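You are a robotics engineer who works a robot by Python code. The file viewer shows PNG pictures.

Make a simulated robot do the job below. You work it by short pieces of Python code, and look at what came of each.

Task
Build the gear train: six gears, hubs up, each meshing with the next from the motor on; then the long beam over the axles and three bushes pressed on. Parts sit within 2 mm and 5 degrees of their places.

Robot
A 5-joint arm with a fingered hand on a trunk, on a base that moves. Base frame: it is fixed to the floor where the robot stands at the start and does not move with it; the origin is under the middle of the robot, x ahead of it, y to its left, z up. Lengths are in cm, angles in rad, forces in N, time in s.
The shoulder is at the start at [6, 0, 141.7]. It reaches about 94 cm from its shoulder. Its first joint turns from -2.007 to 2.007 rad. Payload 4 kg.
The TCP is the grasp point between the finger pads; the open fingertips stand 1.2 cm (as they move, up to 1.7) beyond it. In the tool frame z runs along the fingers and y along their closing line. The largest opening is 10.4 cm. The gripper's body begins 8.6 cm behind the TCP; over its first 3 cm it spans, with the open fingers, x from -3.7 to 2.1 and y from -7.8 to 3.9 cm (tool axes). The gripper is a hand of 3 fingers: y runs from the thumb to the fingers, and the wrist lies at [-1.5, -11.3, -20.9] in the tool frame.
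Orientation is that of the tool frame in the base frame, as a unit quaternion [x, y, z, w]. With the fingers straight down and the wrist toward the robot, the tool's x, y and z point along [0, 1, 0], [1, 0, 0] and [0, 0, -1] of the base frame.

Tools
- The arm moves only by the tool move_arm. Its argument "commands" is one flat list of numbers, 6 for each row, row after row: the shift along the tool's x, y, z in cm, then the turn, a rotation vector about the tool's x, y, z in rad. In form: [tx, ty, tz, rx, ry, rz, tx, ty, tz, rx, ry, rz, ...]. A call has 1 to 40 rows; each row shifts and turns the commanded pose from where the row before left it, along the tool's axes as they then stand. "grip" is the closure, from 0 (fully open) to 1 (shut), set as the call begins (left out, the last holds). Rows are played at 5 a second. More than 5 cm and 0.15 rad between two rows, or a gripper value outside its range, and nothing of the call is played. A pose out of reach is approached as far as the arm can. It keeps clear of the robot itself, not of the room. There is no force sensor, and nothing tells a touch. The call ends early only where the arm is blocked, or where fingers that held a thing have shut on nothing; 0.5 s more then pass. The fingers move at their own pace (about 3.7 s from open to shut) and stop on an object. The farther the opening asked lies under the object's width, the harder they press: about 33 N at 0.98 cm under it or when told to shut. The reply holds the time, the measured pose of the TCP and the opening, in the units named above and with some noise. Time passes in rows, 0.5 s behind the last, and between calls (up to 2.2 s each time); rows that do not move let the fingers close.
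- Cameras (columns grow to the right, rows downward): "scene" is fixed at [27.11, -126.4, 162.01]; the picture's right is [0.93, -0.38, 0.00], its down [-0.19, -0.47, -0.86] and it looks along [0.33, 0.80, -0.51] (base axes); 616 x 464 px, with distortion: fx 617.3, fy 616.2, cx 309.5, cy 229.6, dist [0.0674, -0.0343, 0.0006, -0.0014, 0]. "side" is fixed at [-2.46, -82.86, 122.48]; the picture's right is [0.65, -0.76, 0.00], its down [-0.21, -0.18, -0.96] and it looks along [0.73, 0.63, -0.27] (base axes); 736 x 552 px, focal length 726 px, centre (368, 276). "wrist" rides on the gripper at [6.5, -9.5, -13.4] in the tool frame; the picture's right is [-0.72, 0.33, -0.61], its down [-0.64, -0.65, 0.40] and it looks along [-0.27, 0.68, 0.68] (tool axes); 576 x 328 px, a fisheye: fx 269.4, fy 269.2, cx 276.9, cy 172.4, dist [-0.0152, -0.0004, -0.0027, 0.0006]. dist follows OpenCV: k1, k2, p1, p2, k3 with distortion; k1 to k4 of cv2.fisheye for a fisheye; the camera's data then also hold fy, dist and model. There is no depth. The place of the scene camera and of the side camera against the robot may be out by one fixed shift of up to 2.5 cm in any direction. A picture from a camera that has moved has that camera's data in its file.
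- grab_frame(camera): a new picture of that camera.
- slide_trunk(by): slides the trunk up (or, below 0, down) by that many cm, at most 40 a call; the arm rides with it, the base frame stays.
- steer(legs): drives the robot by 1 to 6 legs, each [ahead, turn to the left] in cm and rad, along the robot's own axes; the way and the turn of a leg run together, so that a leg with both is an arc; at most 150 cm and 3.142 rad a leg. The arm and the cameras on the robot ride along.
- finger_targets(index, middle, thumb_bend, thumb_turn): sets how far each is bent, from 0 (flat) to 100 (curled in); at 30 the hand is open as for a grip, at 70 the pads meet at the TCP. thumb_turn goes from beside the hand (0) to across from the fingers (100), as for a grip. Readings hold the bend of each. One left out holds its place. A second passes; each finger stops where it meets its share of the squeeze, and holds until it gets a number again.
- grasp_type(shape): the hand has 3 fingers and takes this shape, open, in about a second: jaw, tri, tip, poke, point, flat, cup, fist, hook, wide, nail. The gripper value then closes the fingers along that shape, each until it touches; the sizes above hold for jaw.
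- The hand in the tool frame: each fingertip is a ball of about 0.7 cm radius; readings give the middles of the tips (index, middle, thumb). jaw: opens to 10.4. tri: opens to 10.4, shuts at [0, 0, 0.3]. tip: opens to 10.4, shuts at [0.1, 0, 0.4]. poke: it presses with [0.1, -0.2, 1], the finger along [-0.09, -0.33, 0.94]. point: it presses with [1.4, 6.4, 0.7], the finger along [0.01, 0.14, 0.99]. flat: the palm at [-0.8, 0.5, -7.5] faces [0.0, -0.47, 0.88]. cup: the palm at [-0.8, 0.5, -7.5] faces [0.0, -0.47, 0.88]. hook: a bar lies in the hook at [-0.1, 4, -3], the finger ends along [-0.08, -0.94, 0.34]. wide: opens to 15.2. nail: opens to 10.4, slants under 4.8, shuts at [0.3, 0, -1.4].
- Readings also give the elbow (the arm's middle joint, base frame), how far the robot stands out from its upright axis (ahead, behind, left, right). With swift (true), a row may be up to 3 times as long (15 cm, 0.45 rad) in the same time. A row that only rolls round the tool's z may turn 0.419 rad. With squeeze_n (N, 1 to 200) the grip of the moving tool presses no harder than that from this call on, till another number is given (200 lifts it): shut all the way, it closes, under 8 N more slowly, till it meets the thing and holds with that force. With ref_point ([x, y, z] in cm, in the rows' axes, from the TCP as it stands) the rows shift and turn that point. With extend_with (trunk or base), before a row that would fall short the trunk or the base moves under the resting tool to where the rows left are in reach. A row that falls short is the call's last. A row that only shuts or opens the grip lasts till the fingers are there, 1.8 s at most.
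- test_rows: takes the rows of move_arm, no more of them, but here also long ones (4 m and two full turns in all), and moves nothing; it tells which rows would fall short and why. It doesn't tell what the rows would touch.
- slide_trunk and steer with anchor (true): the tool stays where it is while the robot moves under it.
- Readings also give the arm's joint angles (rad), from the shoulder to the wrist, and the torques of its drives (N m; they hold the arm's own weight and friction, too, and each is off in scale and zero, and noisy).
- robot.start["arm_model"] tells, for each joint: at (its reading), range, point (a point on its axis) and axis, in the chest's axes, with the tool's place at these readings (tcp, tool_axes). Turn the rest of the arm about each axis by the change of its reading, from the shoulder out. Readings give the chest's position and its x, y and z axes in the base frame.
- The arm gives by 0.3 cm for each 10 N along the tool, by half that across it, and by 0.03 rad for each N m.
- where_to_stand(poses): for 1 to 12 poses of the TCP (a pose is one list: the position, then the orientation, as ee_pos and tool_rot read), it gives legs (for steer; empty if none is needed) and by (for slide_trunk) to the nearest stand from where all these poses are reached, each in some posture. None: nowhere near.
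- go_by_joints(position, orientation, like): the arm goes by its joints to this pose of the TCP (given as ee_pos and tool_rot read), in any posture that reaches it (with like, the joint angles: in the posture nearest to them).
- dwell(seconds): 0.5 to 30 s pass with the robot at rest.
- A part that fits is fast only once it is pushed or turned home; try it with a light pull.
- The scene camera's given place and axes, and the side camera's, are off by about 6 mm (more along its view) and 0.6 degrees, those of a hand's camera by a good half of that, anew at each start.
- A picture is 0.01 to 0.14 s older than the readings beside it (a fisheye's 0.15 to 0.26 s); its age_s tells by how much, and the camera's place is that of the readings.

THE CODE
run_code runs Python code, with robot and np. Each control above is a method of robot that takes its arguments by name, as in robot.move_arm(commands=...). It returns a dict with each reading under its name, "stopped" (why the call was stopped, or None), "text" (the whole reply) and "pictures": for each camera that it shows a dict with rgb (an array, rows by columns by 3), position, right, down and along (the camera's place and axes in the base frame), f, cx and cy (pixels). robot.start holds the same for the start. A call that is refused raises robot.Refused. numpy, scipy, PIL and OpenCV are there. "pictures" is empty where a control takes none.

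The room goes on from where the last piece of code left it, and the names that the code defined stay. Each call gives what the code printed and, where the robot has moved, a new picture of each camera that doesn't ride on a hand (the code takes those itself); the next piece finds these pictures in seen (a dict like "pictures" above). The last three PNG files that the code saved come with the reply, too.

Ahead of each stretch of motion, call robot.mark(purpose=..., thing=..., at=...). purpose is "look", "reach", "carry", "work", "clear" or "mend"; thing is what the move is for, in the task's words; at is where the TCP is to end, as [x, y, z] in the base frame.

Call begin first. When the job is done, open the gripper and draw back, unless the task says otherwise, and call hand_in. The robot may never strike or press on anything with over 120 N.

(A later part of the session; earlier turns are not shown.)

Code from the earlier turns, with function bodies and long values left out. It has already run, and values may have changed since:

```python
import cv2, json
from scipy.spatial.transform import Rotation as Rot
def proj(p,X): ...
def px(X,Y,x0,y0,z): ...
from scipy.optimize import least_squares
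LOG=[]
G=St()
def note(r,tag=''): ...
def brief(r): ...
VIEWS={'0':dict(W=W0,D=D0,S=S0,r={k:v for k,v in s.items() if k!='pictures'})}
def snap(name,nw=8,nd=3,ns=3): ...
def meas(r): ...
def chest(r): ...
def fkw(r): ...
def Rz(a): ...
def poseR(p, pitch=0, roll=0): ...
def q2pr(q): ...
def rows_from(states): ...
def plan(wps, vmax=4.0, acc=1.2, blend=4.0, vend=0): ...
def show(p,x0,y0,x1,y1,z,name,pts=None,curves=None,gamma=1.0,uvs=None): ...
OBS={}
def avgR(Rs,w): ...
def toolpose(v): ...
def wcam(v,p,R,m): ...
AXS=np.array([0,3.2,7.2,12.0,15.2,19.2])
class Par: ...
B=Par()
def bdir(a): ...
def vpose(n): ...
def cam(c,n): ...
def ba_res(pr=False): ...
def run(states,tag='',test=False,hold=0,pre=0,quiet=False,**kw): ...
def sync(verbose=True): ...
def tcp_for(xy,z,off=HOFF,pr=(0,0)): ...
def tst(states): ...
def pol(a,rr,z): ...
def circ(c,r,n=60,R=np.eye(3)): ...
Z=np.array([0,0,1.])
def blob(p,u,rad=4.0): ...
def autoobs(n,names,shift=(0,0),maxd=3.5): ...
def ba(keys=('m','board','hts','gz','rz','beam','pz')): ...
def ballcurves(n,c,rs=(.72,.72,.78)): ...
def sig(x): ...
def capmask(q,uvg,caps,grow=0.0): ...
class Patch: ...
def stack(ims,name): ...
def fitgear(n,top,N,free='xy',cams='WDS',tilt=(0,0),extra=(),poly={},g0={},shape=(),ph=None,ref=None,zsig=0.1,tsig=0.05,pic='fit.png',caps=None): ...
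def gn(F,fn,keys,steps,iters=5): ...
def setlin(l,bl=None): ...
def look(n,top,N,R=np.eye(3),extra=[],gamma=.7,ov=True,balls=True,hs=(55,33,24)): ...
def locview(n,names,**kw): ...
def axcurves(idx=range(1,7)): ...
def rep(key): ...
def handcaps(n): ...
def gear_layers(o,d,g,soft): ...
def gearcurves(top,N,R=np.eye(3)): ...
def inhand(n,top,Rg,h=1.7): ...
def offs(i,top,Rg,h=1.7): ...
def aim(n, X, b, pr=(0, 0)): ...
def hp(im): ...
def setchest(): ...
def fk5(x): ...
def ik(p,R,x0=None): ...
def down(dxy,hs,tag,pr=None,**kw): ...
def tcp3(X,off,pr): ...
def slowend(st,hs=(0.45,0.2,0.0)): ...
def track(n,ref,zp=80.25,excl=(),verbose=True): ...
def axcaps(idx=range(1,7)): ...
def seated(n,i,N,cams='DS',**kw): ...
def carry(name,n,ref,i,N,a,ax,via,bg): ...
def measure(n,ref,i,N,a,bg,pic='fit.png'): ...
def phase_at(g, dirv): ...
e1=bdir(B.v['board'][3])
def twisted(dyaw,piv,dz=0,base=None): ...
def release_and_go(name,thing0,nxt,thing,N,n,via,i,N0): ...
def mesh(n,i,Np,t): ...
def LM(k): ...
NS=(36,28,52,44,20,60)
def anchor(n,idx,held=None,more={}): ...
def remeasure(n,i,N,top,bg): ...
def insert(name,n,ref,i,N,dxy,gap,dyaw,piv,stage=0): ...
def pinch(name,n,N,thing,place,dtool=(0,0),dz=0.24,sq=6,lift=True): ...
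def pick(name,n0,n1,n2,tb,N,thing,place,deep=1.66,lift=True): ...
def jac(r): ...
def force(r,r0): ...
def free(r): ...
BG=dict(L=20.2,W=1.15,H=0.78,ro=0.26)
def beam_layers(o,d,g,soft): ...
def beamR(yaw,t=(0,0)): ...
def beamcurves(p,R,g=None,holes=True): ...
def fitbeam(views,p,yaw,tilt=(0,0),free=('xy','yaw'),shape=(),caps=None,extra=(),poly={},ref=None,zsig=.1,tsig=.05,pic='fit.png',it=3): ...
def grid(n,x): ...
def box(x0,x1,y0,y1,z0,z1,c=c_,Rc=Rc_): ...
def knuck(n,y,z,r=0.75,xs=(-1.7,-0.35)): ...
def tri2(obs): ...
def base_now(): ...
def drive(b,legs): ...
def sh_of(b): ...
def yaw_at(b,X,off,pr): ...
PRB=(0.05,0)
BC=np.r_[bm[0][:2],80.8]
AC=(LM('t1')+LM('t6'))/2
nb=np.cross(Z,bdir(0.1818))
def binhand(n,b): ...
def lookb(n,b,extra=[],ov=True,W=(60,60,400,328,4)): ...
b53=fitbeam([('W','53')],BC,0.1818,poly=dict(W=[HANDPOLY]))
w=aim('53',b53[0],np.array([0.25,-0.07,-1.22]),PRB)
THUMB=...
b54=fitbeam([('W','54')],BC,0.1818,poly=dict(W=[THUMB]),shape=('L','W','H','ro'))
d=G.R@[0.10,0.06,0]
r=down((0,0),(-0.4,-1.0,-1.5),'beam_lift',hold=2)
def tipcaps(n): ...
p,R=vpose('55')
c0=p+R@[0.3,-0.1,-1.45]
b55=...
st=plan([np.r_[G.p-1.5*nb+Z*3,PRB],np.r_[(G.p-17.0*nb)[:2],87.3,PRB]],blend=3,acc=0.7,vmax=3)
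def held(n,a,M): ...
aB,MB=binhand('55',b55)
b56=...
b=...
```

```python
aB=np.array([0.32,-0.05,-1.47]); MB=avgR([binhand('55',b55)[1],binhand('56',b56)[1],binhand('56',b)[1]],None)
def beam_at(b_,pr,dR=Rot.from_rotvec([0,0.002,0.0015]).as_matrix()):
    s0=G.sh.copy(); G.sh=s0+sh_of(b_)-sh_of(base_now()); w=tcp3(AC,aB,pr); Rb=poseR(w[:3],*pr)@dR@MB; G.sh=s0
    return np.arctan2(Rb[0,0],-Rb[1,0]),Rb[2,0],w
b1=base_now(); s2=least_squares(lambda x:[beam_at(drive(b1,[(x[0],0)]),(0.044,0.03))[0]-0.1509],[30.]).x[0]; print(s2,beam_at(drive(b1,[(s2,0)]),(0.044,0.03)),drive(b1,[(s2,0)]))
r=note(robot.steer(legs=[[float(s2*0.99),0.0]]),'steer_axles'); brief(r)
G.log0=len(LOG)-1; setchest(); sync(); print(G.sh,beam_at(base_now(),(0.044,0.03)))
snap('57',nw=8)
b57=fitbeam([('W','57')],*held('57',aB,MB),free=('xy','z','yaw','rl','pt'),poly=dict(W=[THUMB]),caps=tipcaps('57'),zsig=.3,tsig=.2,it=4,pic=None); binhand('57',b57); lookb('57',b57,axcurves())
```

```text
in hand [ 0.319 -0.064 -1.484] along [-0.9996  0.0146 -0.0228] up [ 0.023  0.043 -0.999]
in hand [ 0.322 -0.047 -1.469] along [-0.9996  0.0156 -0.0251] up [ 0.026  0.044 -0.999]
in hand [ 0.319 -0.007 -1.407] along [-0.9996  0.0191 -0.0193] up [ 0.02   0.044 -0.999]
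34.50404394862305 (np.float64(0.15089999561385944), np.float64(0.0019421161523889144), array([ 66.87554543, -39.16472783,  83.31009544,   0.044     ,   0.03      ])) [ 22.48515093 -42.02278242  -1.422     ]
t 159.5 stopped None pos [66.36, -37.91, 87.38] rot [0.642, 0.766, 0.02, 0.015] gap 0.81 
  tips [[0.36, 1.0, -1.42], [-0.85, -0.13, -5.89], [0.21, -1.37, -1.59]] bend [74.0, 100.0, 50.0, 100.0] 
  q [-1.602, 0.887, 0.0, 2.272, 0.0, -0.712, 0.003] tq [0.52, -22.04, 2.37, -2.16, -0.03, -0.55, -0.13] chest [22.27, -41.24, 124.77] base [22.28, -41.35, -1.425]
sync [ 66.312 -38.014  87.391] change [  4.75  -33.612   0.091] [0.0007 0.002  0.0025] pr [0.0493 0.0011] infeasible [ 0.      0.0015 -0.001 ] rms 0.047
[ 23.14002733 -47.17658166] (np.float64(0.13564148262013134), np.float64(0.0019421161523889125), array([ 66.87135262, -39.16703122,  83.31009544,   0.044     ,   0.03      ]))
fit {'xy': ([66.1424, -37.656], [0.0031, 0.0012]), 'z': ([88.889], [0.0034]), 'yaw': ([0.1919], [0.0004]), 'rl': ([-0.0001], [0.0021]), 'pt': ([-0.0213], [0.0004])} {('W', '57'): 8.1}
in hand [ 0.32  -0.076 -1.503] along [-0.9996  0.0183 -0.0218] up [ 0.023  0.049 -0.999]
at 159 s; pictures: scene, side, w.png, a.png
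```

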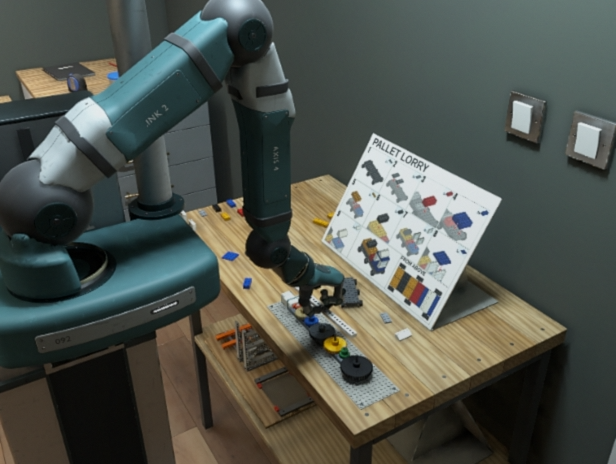

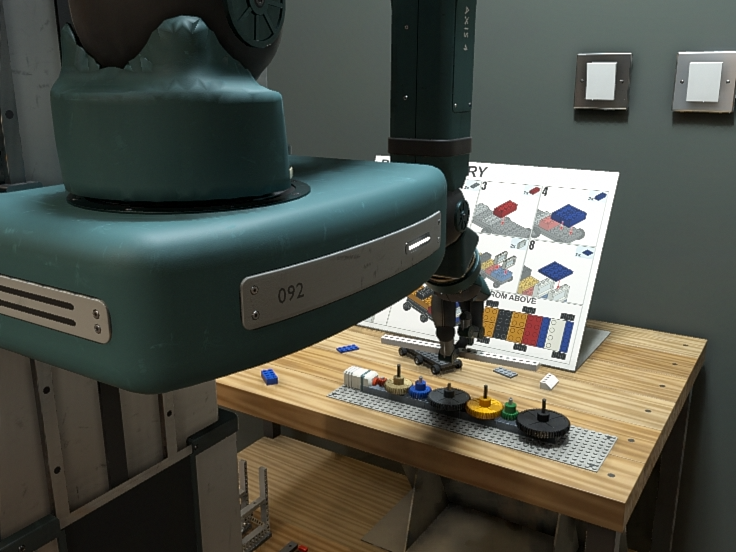

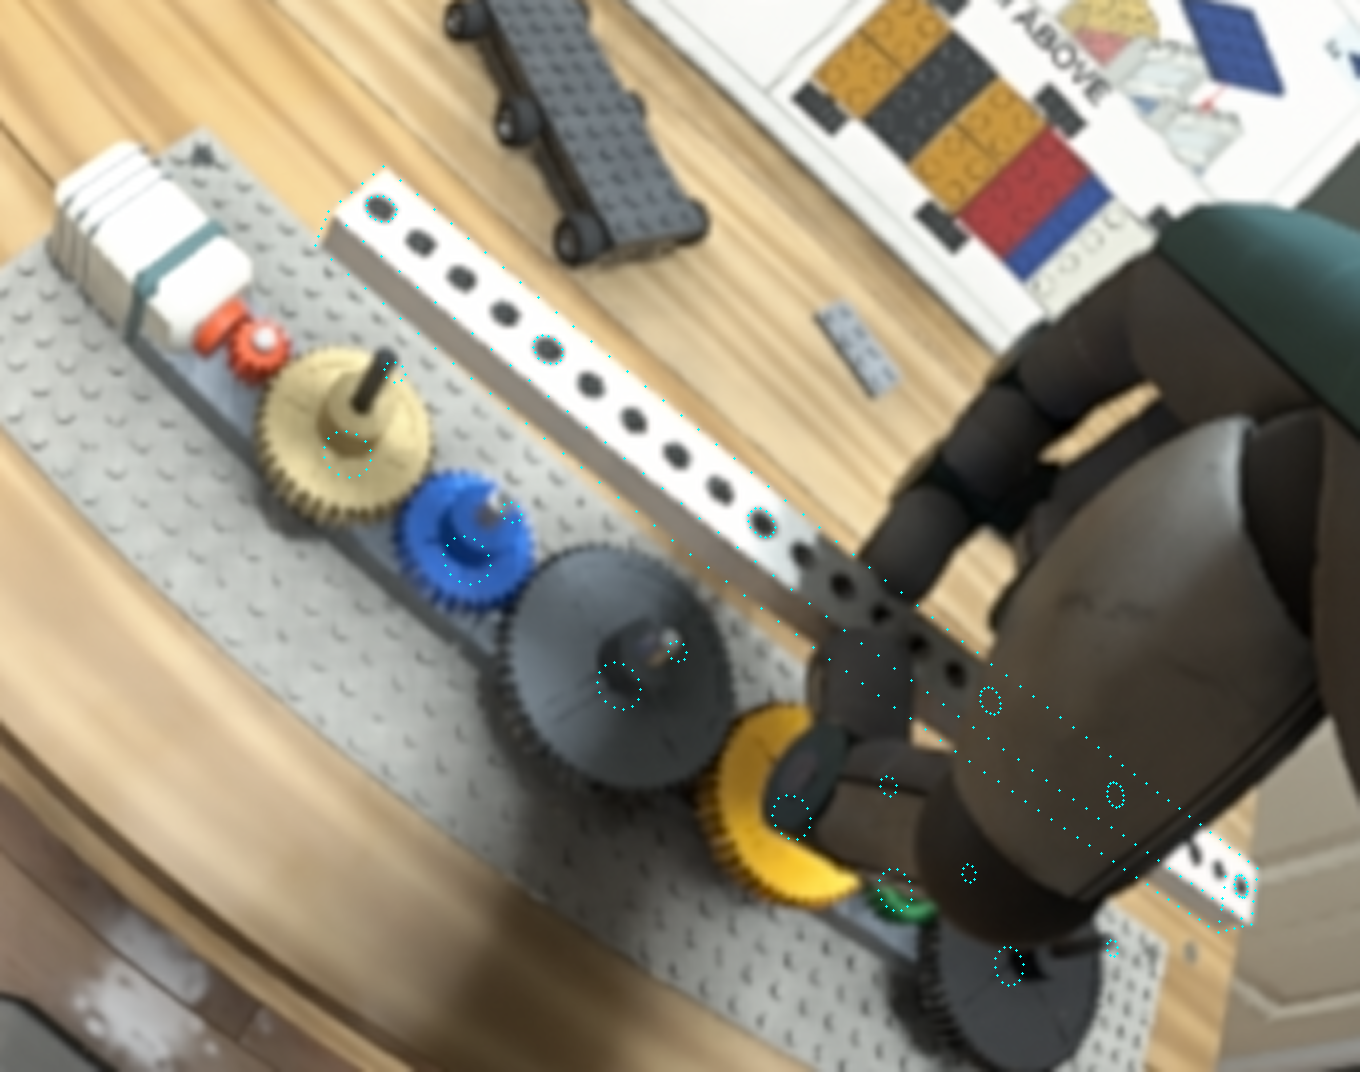

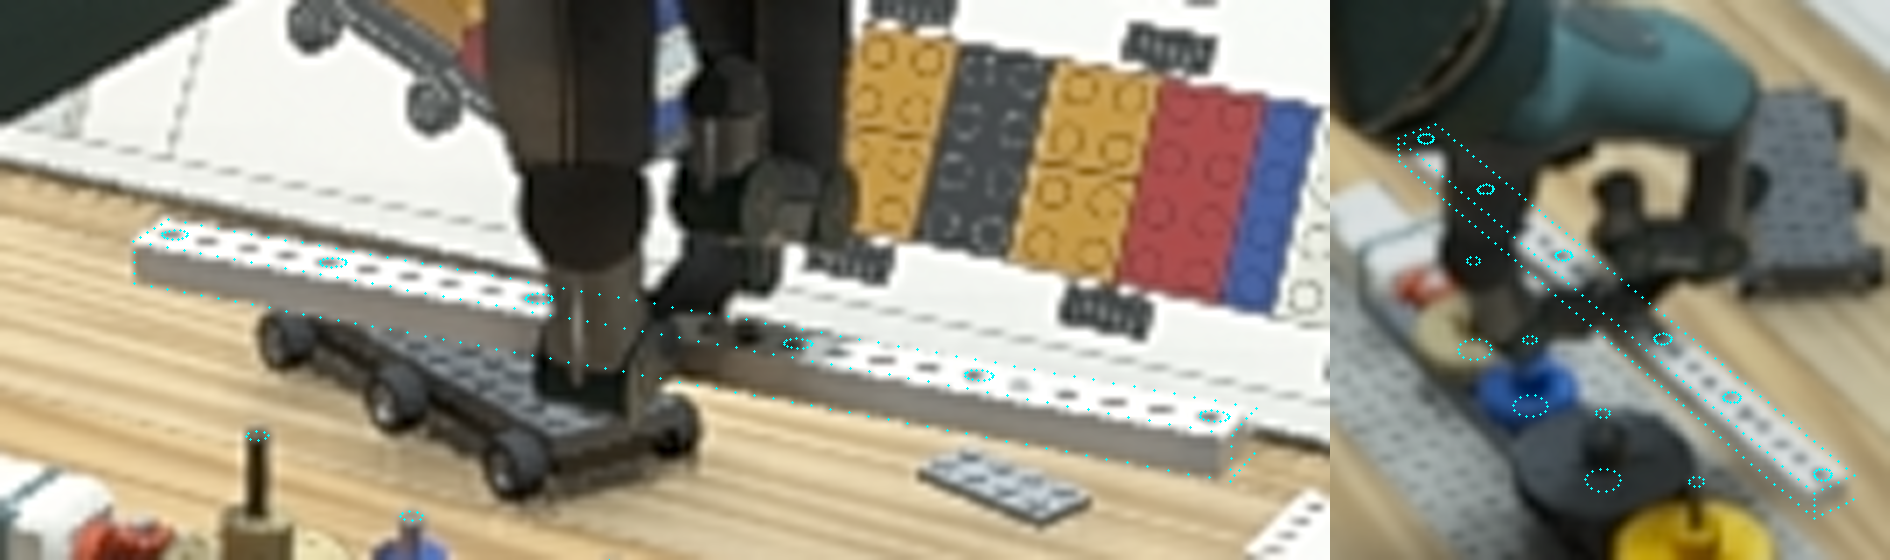

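```python
snap('58',nw=8)
def beampoly(n,b): return cv2.convexHull(proj(cam('W',n),np.vstack(beamcurves(b[0],beamR(b[1],b[2]),dict(BG,W=BG['W']+.2,L=BG['L']+.2)))).astype(np.float32))[:,0]
def beamcaps(b):
    Rb=beamR(b[1],b[2]); return [(b[0]+Rb@[-10.1,y,z],b[0]+Rb@[10.1,y,z],0.3) for y in(-.4,0,.4) for z in(-.25,-.55)]
def anchor2(n,idx,bf=None,reps=2):
    B.add('v'+n,np.zeros(6),[.2]*3+[.0015]*3)
    for rep_ in range(reps):
        w=cam('W',n); o={}
        for i in idx:
            X=LM('b%d'%i)+Z*1.7
            t_=fitgear(n,X,NS[i-1],cams='W',free='xy',extra=[(LM('t%d'%i),LM('b%d'%i)+Z*1.8,0.27)]+(beamcaps(bf()) if bf else []),poly=dict(W=[THUMB]),pic=None)
            o['g%d'%i]=proj(w,t_[0]-Z*0.7)[0]
        OBS[('W',n)]=o; fn=lambda:(proj(cam('W',n),np.array([LM(k) for k in o]))-np.array(list(o.values()))).ravel()/.2
        B.solve(fn,['v'+n]); print('view',n,B.v['v'+n].round(4),B.sd['v'+n].round(4),'res',(fn()*.2).round(2),'pose-cmd',(vpose(n)[0]-VIEWS[n]['cmd'][0]).round(3))
anchor2('58',[1,2,3,6],lambda:held('58',aB,MB))
def boffs(b):
    Rb=beamR(b[1],b[2]); R0=beamR(0.1509)
    for i in (1,4,6): print('  axle',i,'hole bottom - tip (along, out, up)',(R0.T@(b[0]+Rb@[AXS[i-1]-9.6,0,-0.8]-LM('t%d'%i))).round(3))
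    print('  yaw err',round(b[1]-0.1509,4),'roll,pitch',np.round(b[2],4))
b58=held('58',aB,MB); boffs(b58); lookb('58',b58,axcurves())
b=fitbeam([('D','58'),('S','58')],*b58[:3],free=('xy','z','yaw','pt'),zsig=.3,tsig=.2,pic=None); boffs(b)
```

```text
fit {'xy': ([65.275, -29.137], [0.006, 0.006]), 'ph': ([1.992], [0.213])} {'W': np.float64(10.3)}
fit {'xy': ([65.731, -32.286], [0.008, 0.007]), 'ph': ([4.428], [0.275])} {'W': np.float64(8.5)}
fit {'xy': ([66.375, -36.243], [0.005, 0.004]), 'ph': ([0.001], [0.153])} {'W': np.float64(3.3)}
fit {'xy': ([68.189, -48.146], [0.008, 0.006]), 'ph': ([1.406], [0.251])} {'W': np.float64(2.5)}
view 58 [ 0.0131 -0.2742 -0.0209  0.0008  0.0001 -0.0006] [0.0196 0.0116 0.0279 0.0013 0.0015 0.0011] res [-0.13 -0.06  0.25 -0.11 -0.03  0.19 -0.1   0.  ] pose-cmd [ 0.047 -0.203 -0.021]
fit {'xy': ([65.285, -29.409], [0.006, 0.006]), 'ph': ([2.015], [0.223])} {'W': np.float64(9.9)}
fit {'xy': ([65.733, -32.539], [0.008, 0.006]), 'ph': ([4.199], [0.233])} {'W': np.float64(8.0)}
fit {'xy': ([66.377, -36.517], [0.005, 0.004]), 'ph': ([-0.038], [0.155])} {'W': np.float64(3.4)}
fit {'xy': ([68.167, -48.382], [0.008, 0.006]), 'ph': ([1.543], [0.174])} {'W': np.float64(2.7)}
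view 58 [ 0.016  -0.2787 -0.0214  0.0006  0.0001 -0.0005] [0.0196 0.0115 0.0279 0.0013 0.0015 0.0011] res [-0.18 -0.09  0.38 -0.   -0.15  0.11 -0.06  0.01] pose-cmd [ 0.049 -0.208 -0.021]
  axle 1 hole bottom - tip (along, out, up) [-1.004 -0.751  3.051]
  axle 4 hole bottom - tip (along, out, up) [-1.015 -0.289  3.305]
  axle 6 hole bottom - tip (along, out, up) [-1.022 -0.011  3.458]
  yaw err 0.0386 roll,pitch [ 0.0052 -0.0212]
fit {'xy': ([66.0847, -37.5762], [0.0166, 0.0127]), 'z': ([88.8739], [0.0085]), 'yaw': ([0.1886], [0.0016]), 'pt': ([-0.0207], [0.0007])} {('D', '58'): 15.5, ('S', '58'): 13.5}
  axle 1 hole bottom - tip (along, out, up) [-1.371 -0.789  3.094]
  axle 4 hole bottom - tip (along, out, up) [-1.382 -0.338  3.341]
  axle 6 hole bottom - tip (along, out, up) [-1.388 -0.068  3.49 ]
  yaw err 0.0377 roll,pitch [ 0.0052 -0.0207]
at 159 s; pictures: w.png, a.png
```

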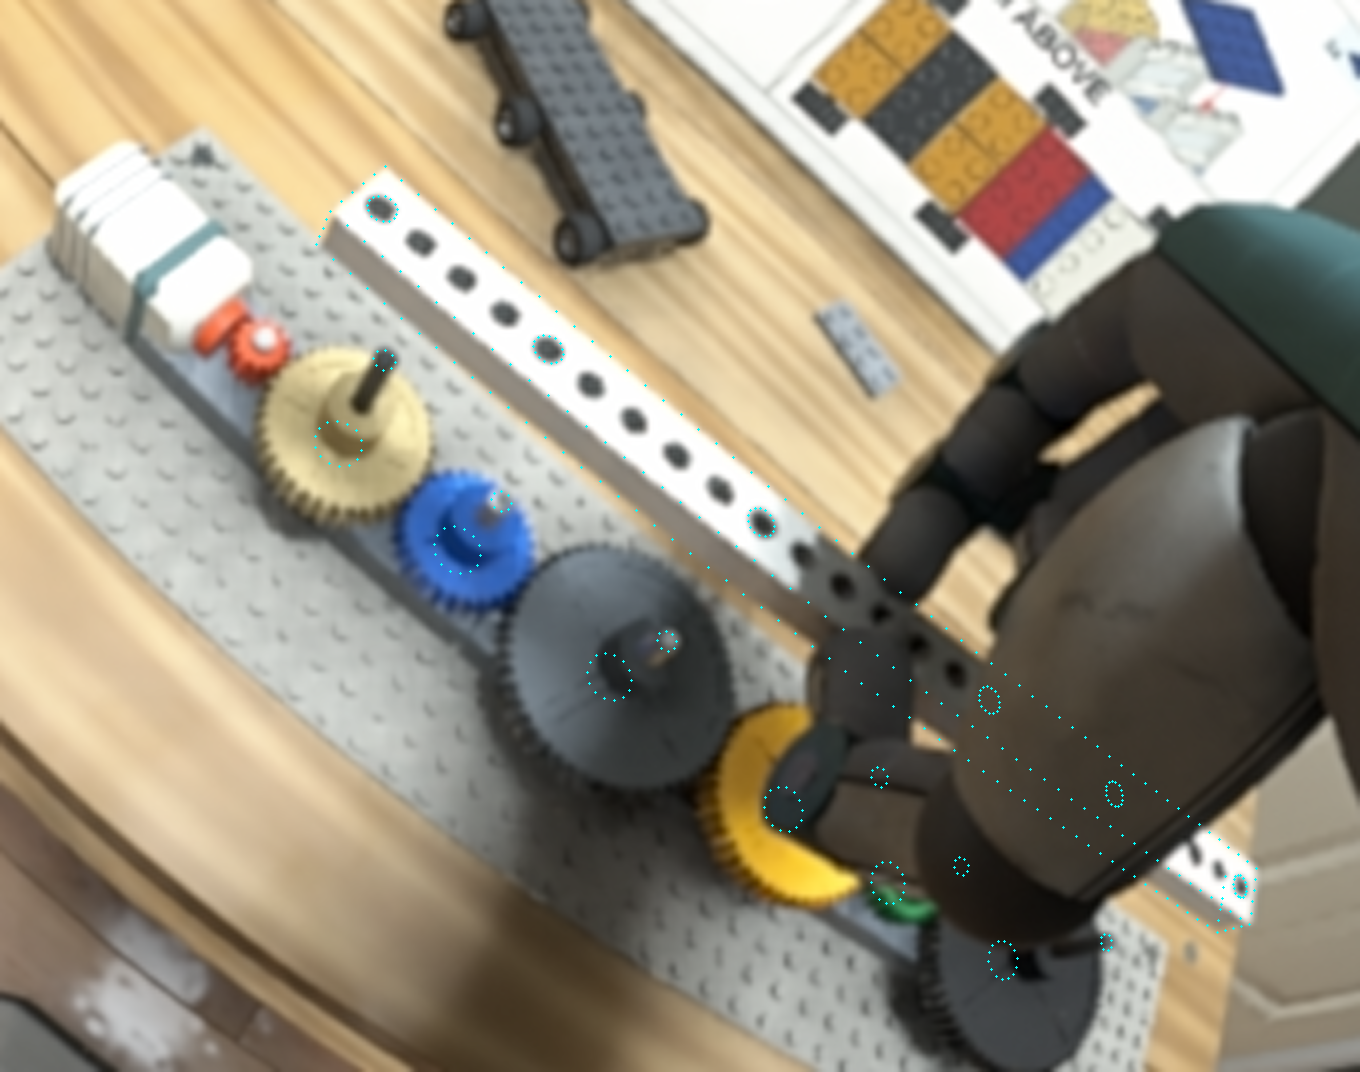

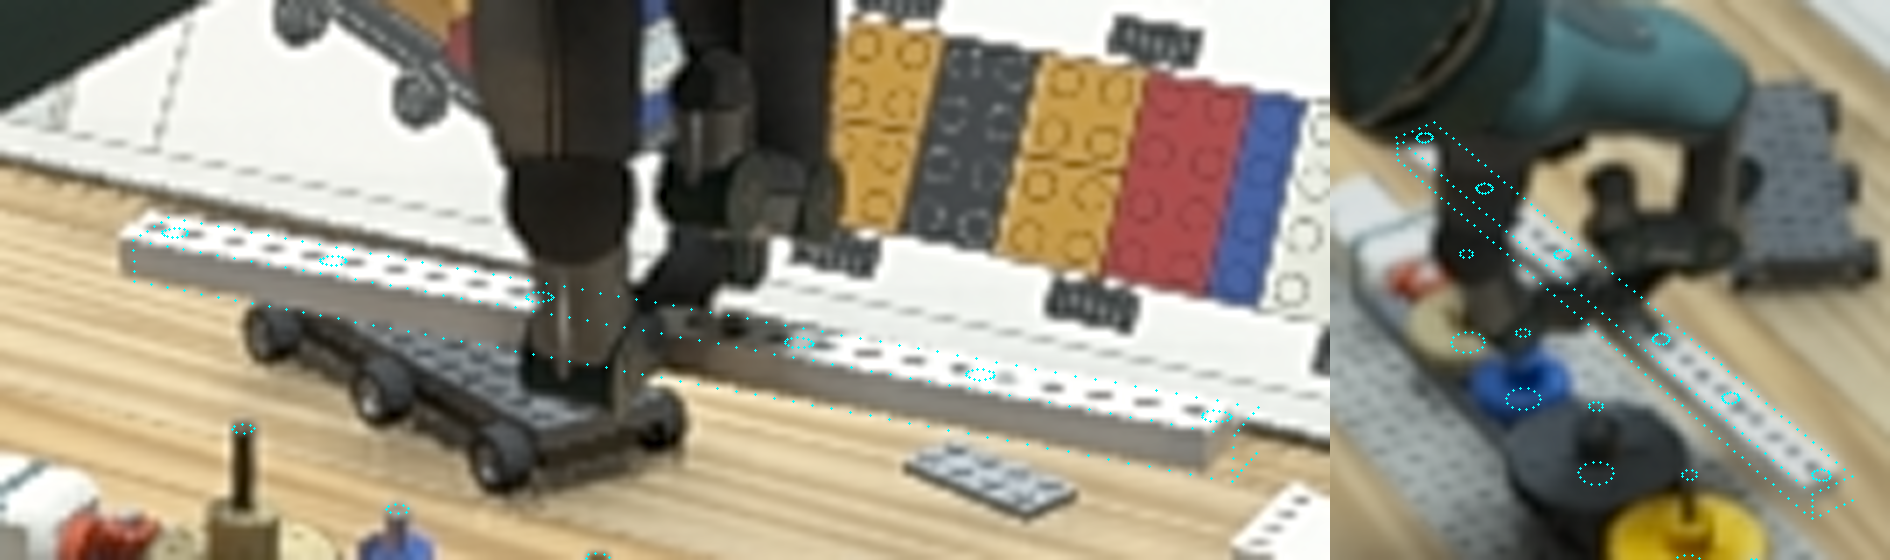

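```python
def baim(b,h,pitch=None,gain=1.0):
    # commanded state that moves the beam, seen at b, in line with the axles; h: lowest hole bottom over the long tips
    Rb=beamR(b[1],b[2]); a=G.R.T@(b[0]-G.p); M=G.R.T@Rb; pitch=G.pr[0] if pitch is None else pitch; ab=a-0.8*M[:,2]
    def f(x):
        w=tcp3(AC+Z*h,ab,(pitch,x[0])); R_=poseR(w[:3],*w[3:])@M; w[2]+=abs(R_[2,0])*9.6; return np.arctan2(R_[0,0],-R_[1,0])-0.1509,w,R_
    x=least_squares(lambda x:[f(x)[0]*100],[G.pr[1]]).x; _,w,R_=f(x); s0=np.r_[G.p,G.pr]; z=w[2]; w=s0+(w-s0)*gain; w[2]=z
    print('aim',w.round(3),'delta',(w-s0).round(3),'slope',R_[2,0].round(4)); return w
w=baim((b[0]+0.05*e1,b[1],b[2]),0.95,pitch=0.046)
st=slowend(plan([w],acc=0.5,vmax=1.0)); run(st,'beam_over',hold=3); snap('59',nw=12,nd=6,ns=6); setchest()
def bmeasure(n,bg='51',idx=(1,2,3,6)):
    global aB,MB
    bw=fitbeam([('W',n)],*held(n,aB,MB),free=('xy','z','yaw','rl','pt'),poly=dict(W=[THUMB]),caps=tipcaps(n),extra=[(LM('t%d'%i),LM('b%d'%i)+Z*1.8,0.27) for i in (1,6)],zsig=.3,tsig=.2,it=4,pic=None); a_,M_=binhand(n,bw)
    anchor2(n,idx,lambda:held(n,a_,M_)); bw=held(n,a_,M_); print('W'); boffs(bw)
    bd=fitbeam([('D',n),('S',n)],*bw,free=('xy','z','yaw','pt'),zsig=.3,tsig=.2,ref=bg,pic=None); print('DS'); boffs(bd)
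    ba_=fitbeam([('W',n),('D',n),('S',n)],*bw,free=('xy','z','yaw','rl','pt'),poly=dict(W=[THUMB]),zsig=.3,tsig=.2,ref=bg,pic=None); print('all'); boffs(ba_); binhand(n,ba_)
    lookb(n,ba_,axcurves()); return bw,bd,ba_
bw,bd,bal=bmeasure('59')
```

```text
aim [ 66.919 -39.27   85.213   0.046   0.009] delta [ 0.606 -1.256 -2.179 -0.003  0.008] slope 0.0172
t 161.5 stopped None pos [67.05, -39.11, 84.64] rot [0.656, 0.754, 0.019, 0.012] gap 0.81 
  tips [[0.36, 1.0, -1.42], [-0.85, -0.13, -5.89], [0.21, -1.37, -1.59]] bend [74.0, 100.0, 50.0, 100.0] 
  q [-1.574, 0.976, 0.0, 2.213, 0.0, -0.74, 0.009] tq [-0.46, -22.84, 2.37, -1.87, -0.04, -0.56, -0.08] chest [22.35, -41.28, 124.73] base [22.28, -41.34, -1.425]
  cmd [ 66.92 -39.27  84.76] meas-cmd [ 0.13  0.16 -0.12] [ 0.0016  0.0014 -0.0016] fk-cmd [ 0.15  0.13 -0.07] [-0.0005  0.0004 -0.0033]
  EXTRA ["joints allow a turn about the tool's z of: [0.0, 0.0]"]
fit {'xy': ([66.8509, -38.8788], [0.003, 0.0011]), 'z': ([86.1859], [0.0032]), 'yaw': ([0.1586], [0.0003]), 'rl': ([-0.0206], [0.002]), 'pt': ([-0.0153], [0.0004])} {('W', '59'): 8.2}
in hand [ 0.322 -0.088 -1.515] along [-0.9996  0.0192 -0.0208] up [ 0.022  0.067 -0.998]
fit {'xy': ([65.362, -29.407], [0.005, 0.005]), 'ph': ([1.665], [0.15])} {'W': np.float64(9.1)}
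fit {'xy': ([65.79, -32.509], [0.006, 0.007]), 'ph': ([4.556], [0.199])} {'W': np.float64(7.9)}
fit {'xy': ([66.447, -36.507], [0.004, 0.004]), 'ph': ([5.926], [0.134])} {'W': np.float64(3.4)}
fit {'xy': ([68.213, -48.306], [0.007, 0.006]), 'ph': ([0.883], [0.171])} {'W': np.float64(3.1)}
view 59 [-0.0932 -0.0256  0.0472 -0.      0.      0.0002] [0.0162 0.0087 0.0221 0.0013 0.0015 0.0011] res [-0.33 -0.08  0.67  0.09 -0.41  0.    0.07 -0.02] pose-cmd [ 0.04   0.078 -0.041]
fit {'xy': ([65.292, -29.418], [0.005, 0.005]), 'ph': ([1.712], [0.148])} {'W': np.float64(8.9)}
fit {'xy': ([65.724, -32.528], [0.006, 0.007]), 'ph': ([4.591], [0.198])} {'W': np.float64(7.7)}
fit {'xy': ([66.381, -36.533], [0.004, 0.004]), 'ph': ([-0.349], [0.134])} {'W': np.float64(3.4)}
fit {'xy': ([68.151, -48.378], [0.007, 0.006]), 'ph': ([0.981], [0.157])} {'W': np.float64(3.0)}
view 59 [-0.0878 -0.028   0.0468  0.0001  0.      0.0005] [0.0162 0.0087 0.0221 0.0013 0.0015 0.0011] res [-0.35 -0.1   0.65  0.1  -0.36  0.04  0.05 -0.06] pose-cmd [ 0.045  0.076 -0.042]
W
  axle 1 hole bottom - tip (along, out, up) [ 0.036 -0.06   0.504]
  axle 4 hole bottom - tip (along, out, up) [0.034 0.042 0.687]
  axle 6 hole bottom - tip (along, out, up) [0.033 0.102 0.797]
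  yaw err 0.0083 roll,pitch [-0.0206 -0.0153]
fit {'xy': ([66.7864, -38.8839], [0.0135, 0.0098]), 'z': ([86.1957], [0.0074]), 'yaw': ([0.1539], [0.0013]), 'pt': ([-0.016], [0.0006])} {('D', '59'): 13.2, ('S', '59'): 13.3}
DS
  axle 1 hole bottom - tip (along, out, up) [0.017 0.018 0.46 ]
  axle 4 hole bottom - tip (along, out, up) [0.015 0.055 0.652]
  axle 6 hole bottom - tip (along, out, up) [0.014 0.078 0.767]
  yaw err 0.003 roll,pitch [-0.0206 -0.016 ]
fit {'xy': ([66.7791, -38.9043], [0.0028, 0.0011]), 'z': ([86.207], [0.0026]), 'yaw': ([0.1592], [0.0004]), 'rl': ([-0.015], [0.0019]), 'pt': ([-0.0141], [0.0003])} {('W', '59'): 8.4, ('D', '59'): 13.1, ('S', '59'): 13.5}
all
  axle 1 hole bottom - tip (along, out, up) [ 0.034 -0.039  0.49 ]
  axle 4 hole bottom - tip (along, out, up) [0.033 0.062 0.659]
  axle 6 hole bottom - tip (along, out, up) [0.032 0.123 0.76 ]
  yaw err 0.0083 roll,pitch [-0.015  -0.0141]
in hand [ 0.323 -0.072 -1.489] along [-0.9996  0.0193 -0.0196] up [ 0.021  0.061 -0.998]
at 162 s; pictures: scene, side, w.png, a.png
```

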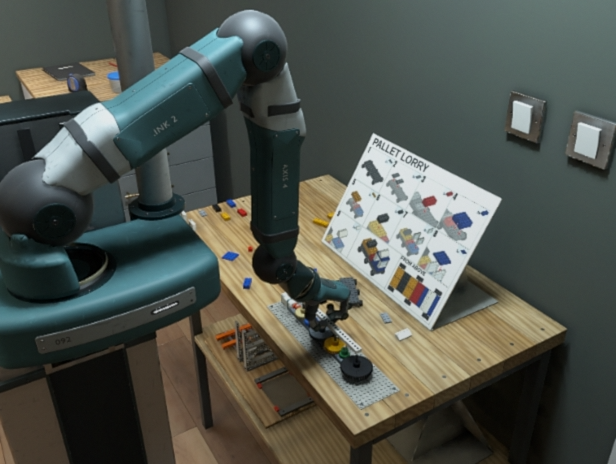

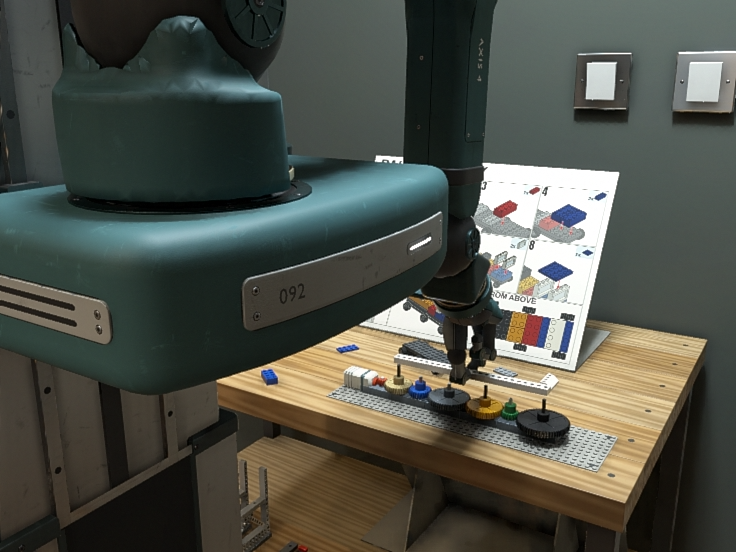

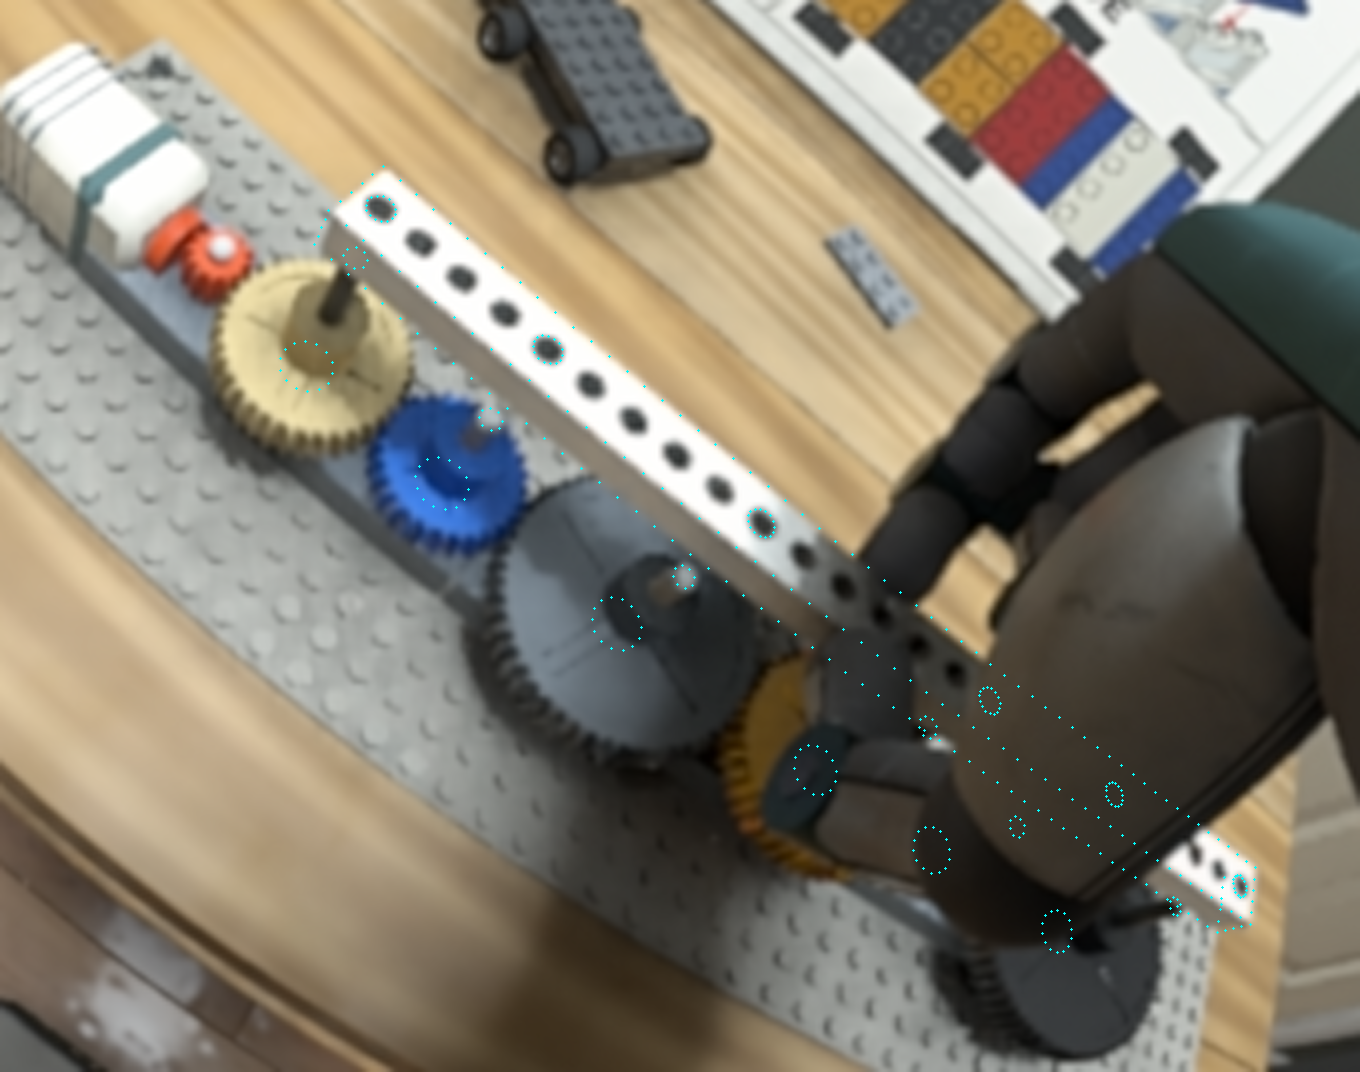

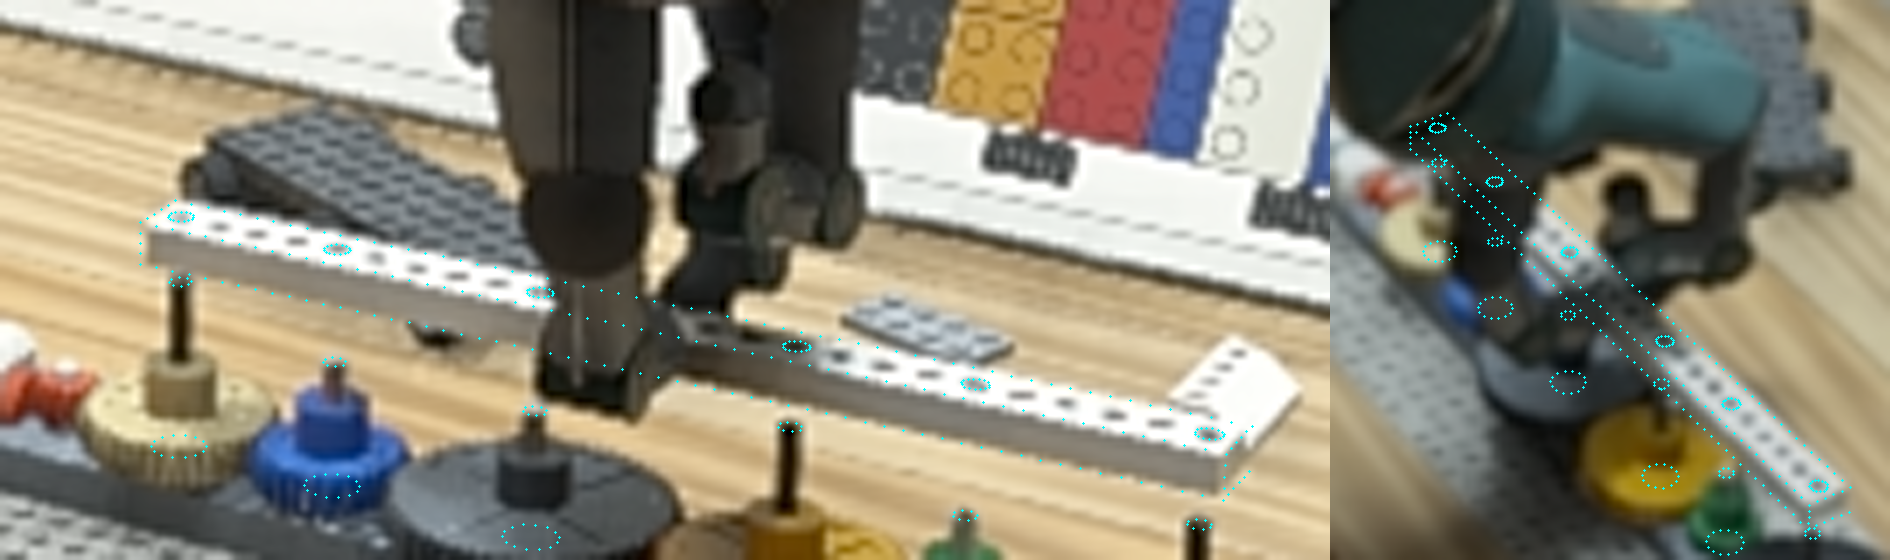

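```python
aB,MB=binhand('59',bal)
mix=lambda a,b,f=.5:(a[0]*(1-f)+b[0]*f,a[1]*(1-f)+b[1]*f,tuple(np.array(a[2])*(1-f)+np.array(b[2])*f))
w=baim(mix(bal,bd,0.4),0.14); s0=np.r_[G.p,G.pr]
r=run([s0+(w-s0)*f for f in (0.5,1)],'beam_align',hold=3); snap('60',nw=12,nd=6,ns=6)
bw,bd,bal=bmeasure('60')
```

```text
in hand [ 0.323 -0.072 -1.489] along [-0.9996  0.0193 -0.0196] up [ 0.021  0.061 -0.998]
aim [ 66.868 -39.248  84.368   0.046   0.018] delta [-0.051  0.022 -0.394  0.     0.009] slope 0.0092
t 162.6 stopped None pos [67.01, -39.29, 84.43] rot [0.657, 0.753, 0.021, 0.012] gap 0.81 
  tips [[0.36, 1.0, -1.42], [-0.85, -0.13, -5.89], [0.21, -1.37, -1.59]] bend [74.0, 100.0, 50.0, 100.0] 
  q [-1.573, 0.988, 0.0, 2.208, 0.0, -0.749, 0.016] tq [-0.24, -22.6, 2.67, -1.92, -0.01, -0.55, -0.09] chest [22.35, -41.28, 124.73] base [22.28, -41.34, -1.425]
  cmd [ 66.87 -39.25  84.37] meas-cmd [ 0.14 -0.04  0.06] [-0.0015 -0.0015 -0.0053] fk-cmd [ 0.2   0.09 -0.02] [-0.0025 -0.0008 -0.0034]
  EXTRA ["joints allow a turn about the tool's z of: [0.0, 0.0]"]
fit {'xy': ([66.8322, -38.9345], [0.003, 0.0011]), 'z': ([85.9225], [0.0033]), 'yaw': ([0.153], [0.0004]), 'rl': ([-0.0094], [0.0021]), 'pt': ([-0.011], [0.0004])} {('W', '60'): 8.3}
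in hand [ 0.322 -0.089 -1.519] along [-0.9996  0.0197 -0.0203] up [ 0.021  0.057 -0.998]
fit {'xy': ([65.465, -29.346], [0.005, 0.005]), 'ph': ([1.811], [0.159])} {'W': np.float64(9.9)}
fit {'xy': ([65.91, -32.487], [0.006, 0.006]), 'ph': ([4.405], [0.179])} {'W': np.float64(7.7)}
fit {'xy': ([66.551, -36.495], [0.004, 0.005]), 'ph': ([-0.052], [0.148])} {'W': np.float64(3.7)}
fit {'xy': ([68.313, -48.441], [0.007, 0.006]), 'ph': ([0.686], [0.146])} {'W': np.float64(3.1)}
view 60 [-0.0979 -0.0392 -0.0965 -0.      0.      0.0015] [0.0159 0.0084 0.0213 0.0013 0.0015 0.0011] res [-0.32 -0.12  0.45  0.09 -0.18  0.16  0.01 -0.19] pose-cmd [ 0.068 -0.008 -0.059]
fit {'xy': ([65.3, -29.42], [0.005, 0.005]), 'ph': ([1.807], [0.159])} {'W': np.float64(10.0)}
fit {'xy': ([65.743, -32.539], [0.006, 0.007]), 'ph': ([4.464], [0.185])} {'W': np.float64(7.8)}
fit {'xy': ([66.395, -36.532], [0.004, 0.004]), 'ph': ([-0.116], [0.142])} {'W': np.float64(3.6)}
fit {'xy': ([68.162, -48.373], [0.007, 0.005]), 'ph': ([0.943], [0.12])} {'W': np.float64(3.1)}
view 60 [-0.1117 -0.0375 -0.0915 -0.0003 -0.      0.001 ] [0.0159 0.0084 0.0214 0.0013 0.0015 0.0011] res [-0.29 -0.09  0.53  0.09 -0.32  0.09  0.07 -0.13] pose-cmd [ 0.054 -0.006 -0.054]
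W
  axle 1 hole bottom - tip (along, out, up) [ 0.089 -0.053  0.14 ]
  axle 4 hole bottom - tip (along, out, up) [ 0.088 -0.014  0.276]
  axle 6 hole bottom - tip (along, out, up) [0.088 0.009 0.357]
  yaw err 0.0032 roll,pitch [-0.0094 -0.0113]
fit {'xy': ([66.7695, -38.9206], [0.0151, 0.0109]), 'z': ([85.783], [0.0082]), 'yaw': ([0.1486], [0.0013]), 'pt': ([-0.0121], [0.0006])} {('D', '60'): 13.5, ('S', '60'): 14.2}
DS
  axle 1 hole bottom - tip (along, out, up) [0.047 0.056 0.085]
  axle 4 hole bottom - tip (along, out, up) [0.046 0.029 0.23 ]
  axle 6 hole bottom - tip (along, out, up) [0.045 0.013 0.317]
  yaw err -0.0023 roll,pitch [-0.0094 -0.0121]
fit {'xy': ([66.7346, -38.9696], [0.0028, 0.001]), 'z': ([85.8081], [0.0027]), 'yaw': ([0.1547], [0.0004]), 'rl': ([-0.0062], [0.002]), 'pt': ([-0.0096], [0.0004])} {('W', '60'): 8.2, ('D', '60'): 13.9, ('S', '60'): 14.2}
all
  axle 1 hole bottom - tip (along, out, up) [ 0.088 -0.042  0.134]
  axle 4 hole bottom - tip (along, out, up) [0.087 0.004 0.249]
  axle 6 hole bottom - tip (along, out, up) [0.087 0.032 0.318]
  yaw err 0.0038 roll,pitch [-0.0062 -0.0096]
in hand [ 0.322 -0.076 -1.496] along [-0.9996  0.0203 -0.0186] up [ 0.02   0.054 -0.998]
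at 163 s; pictures: scene, side, w.png, a.png
```

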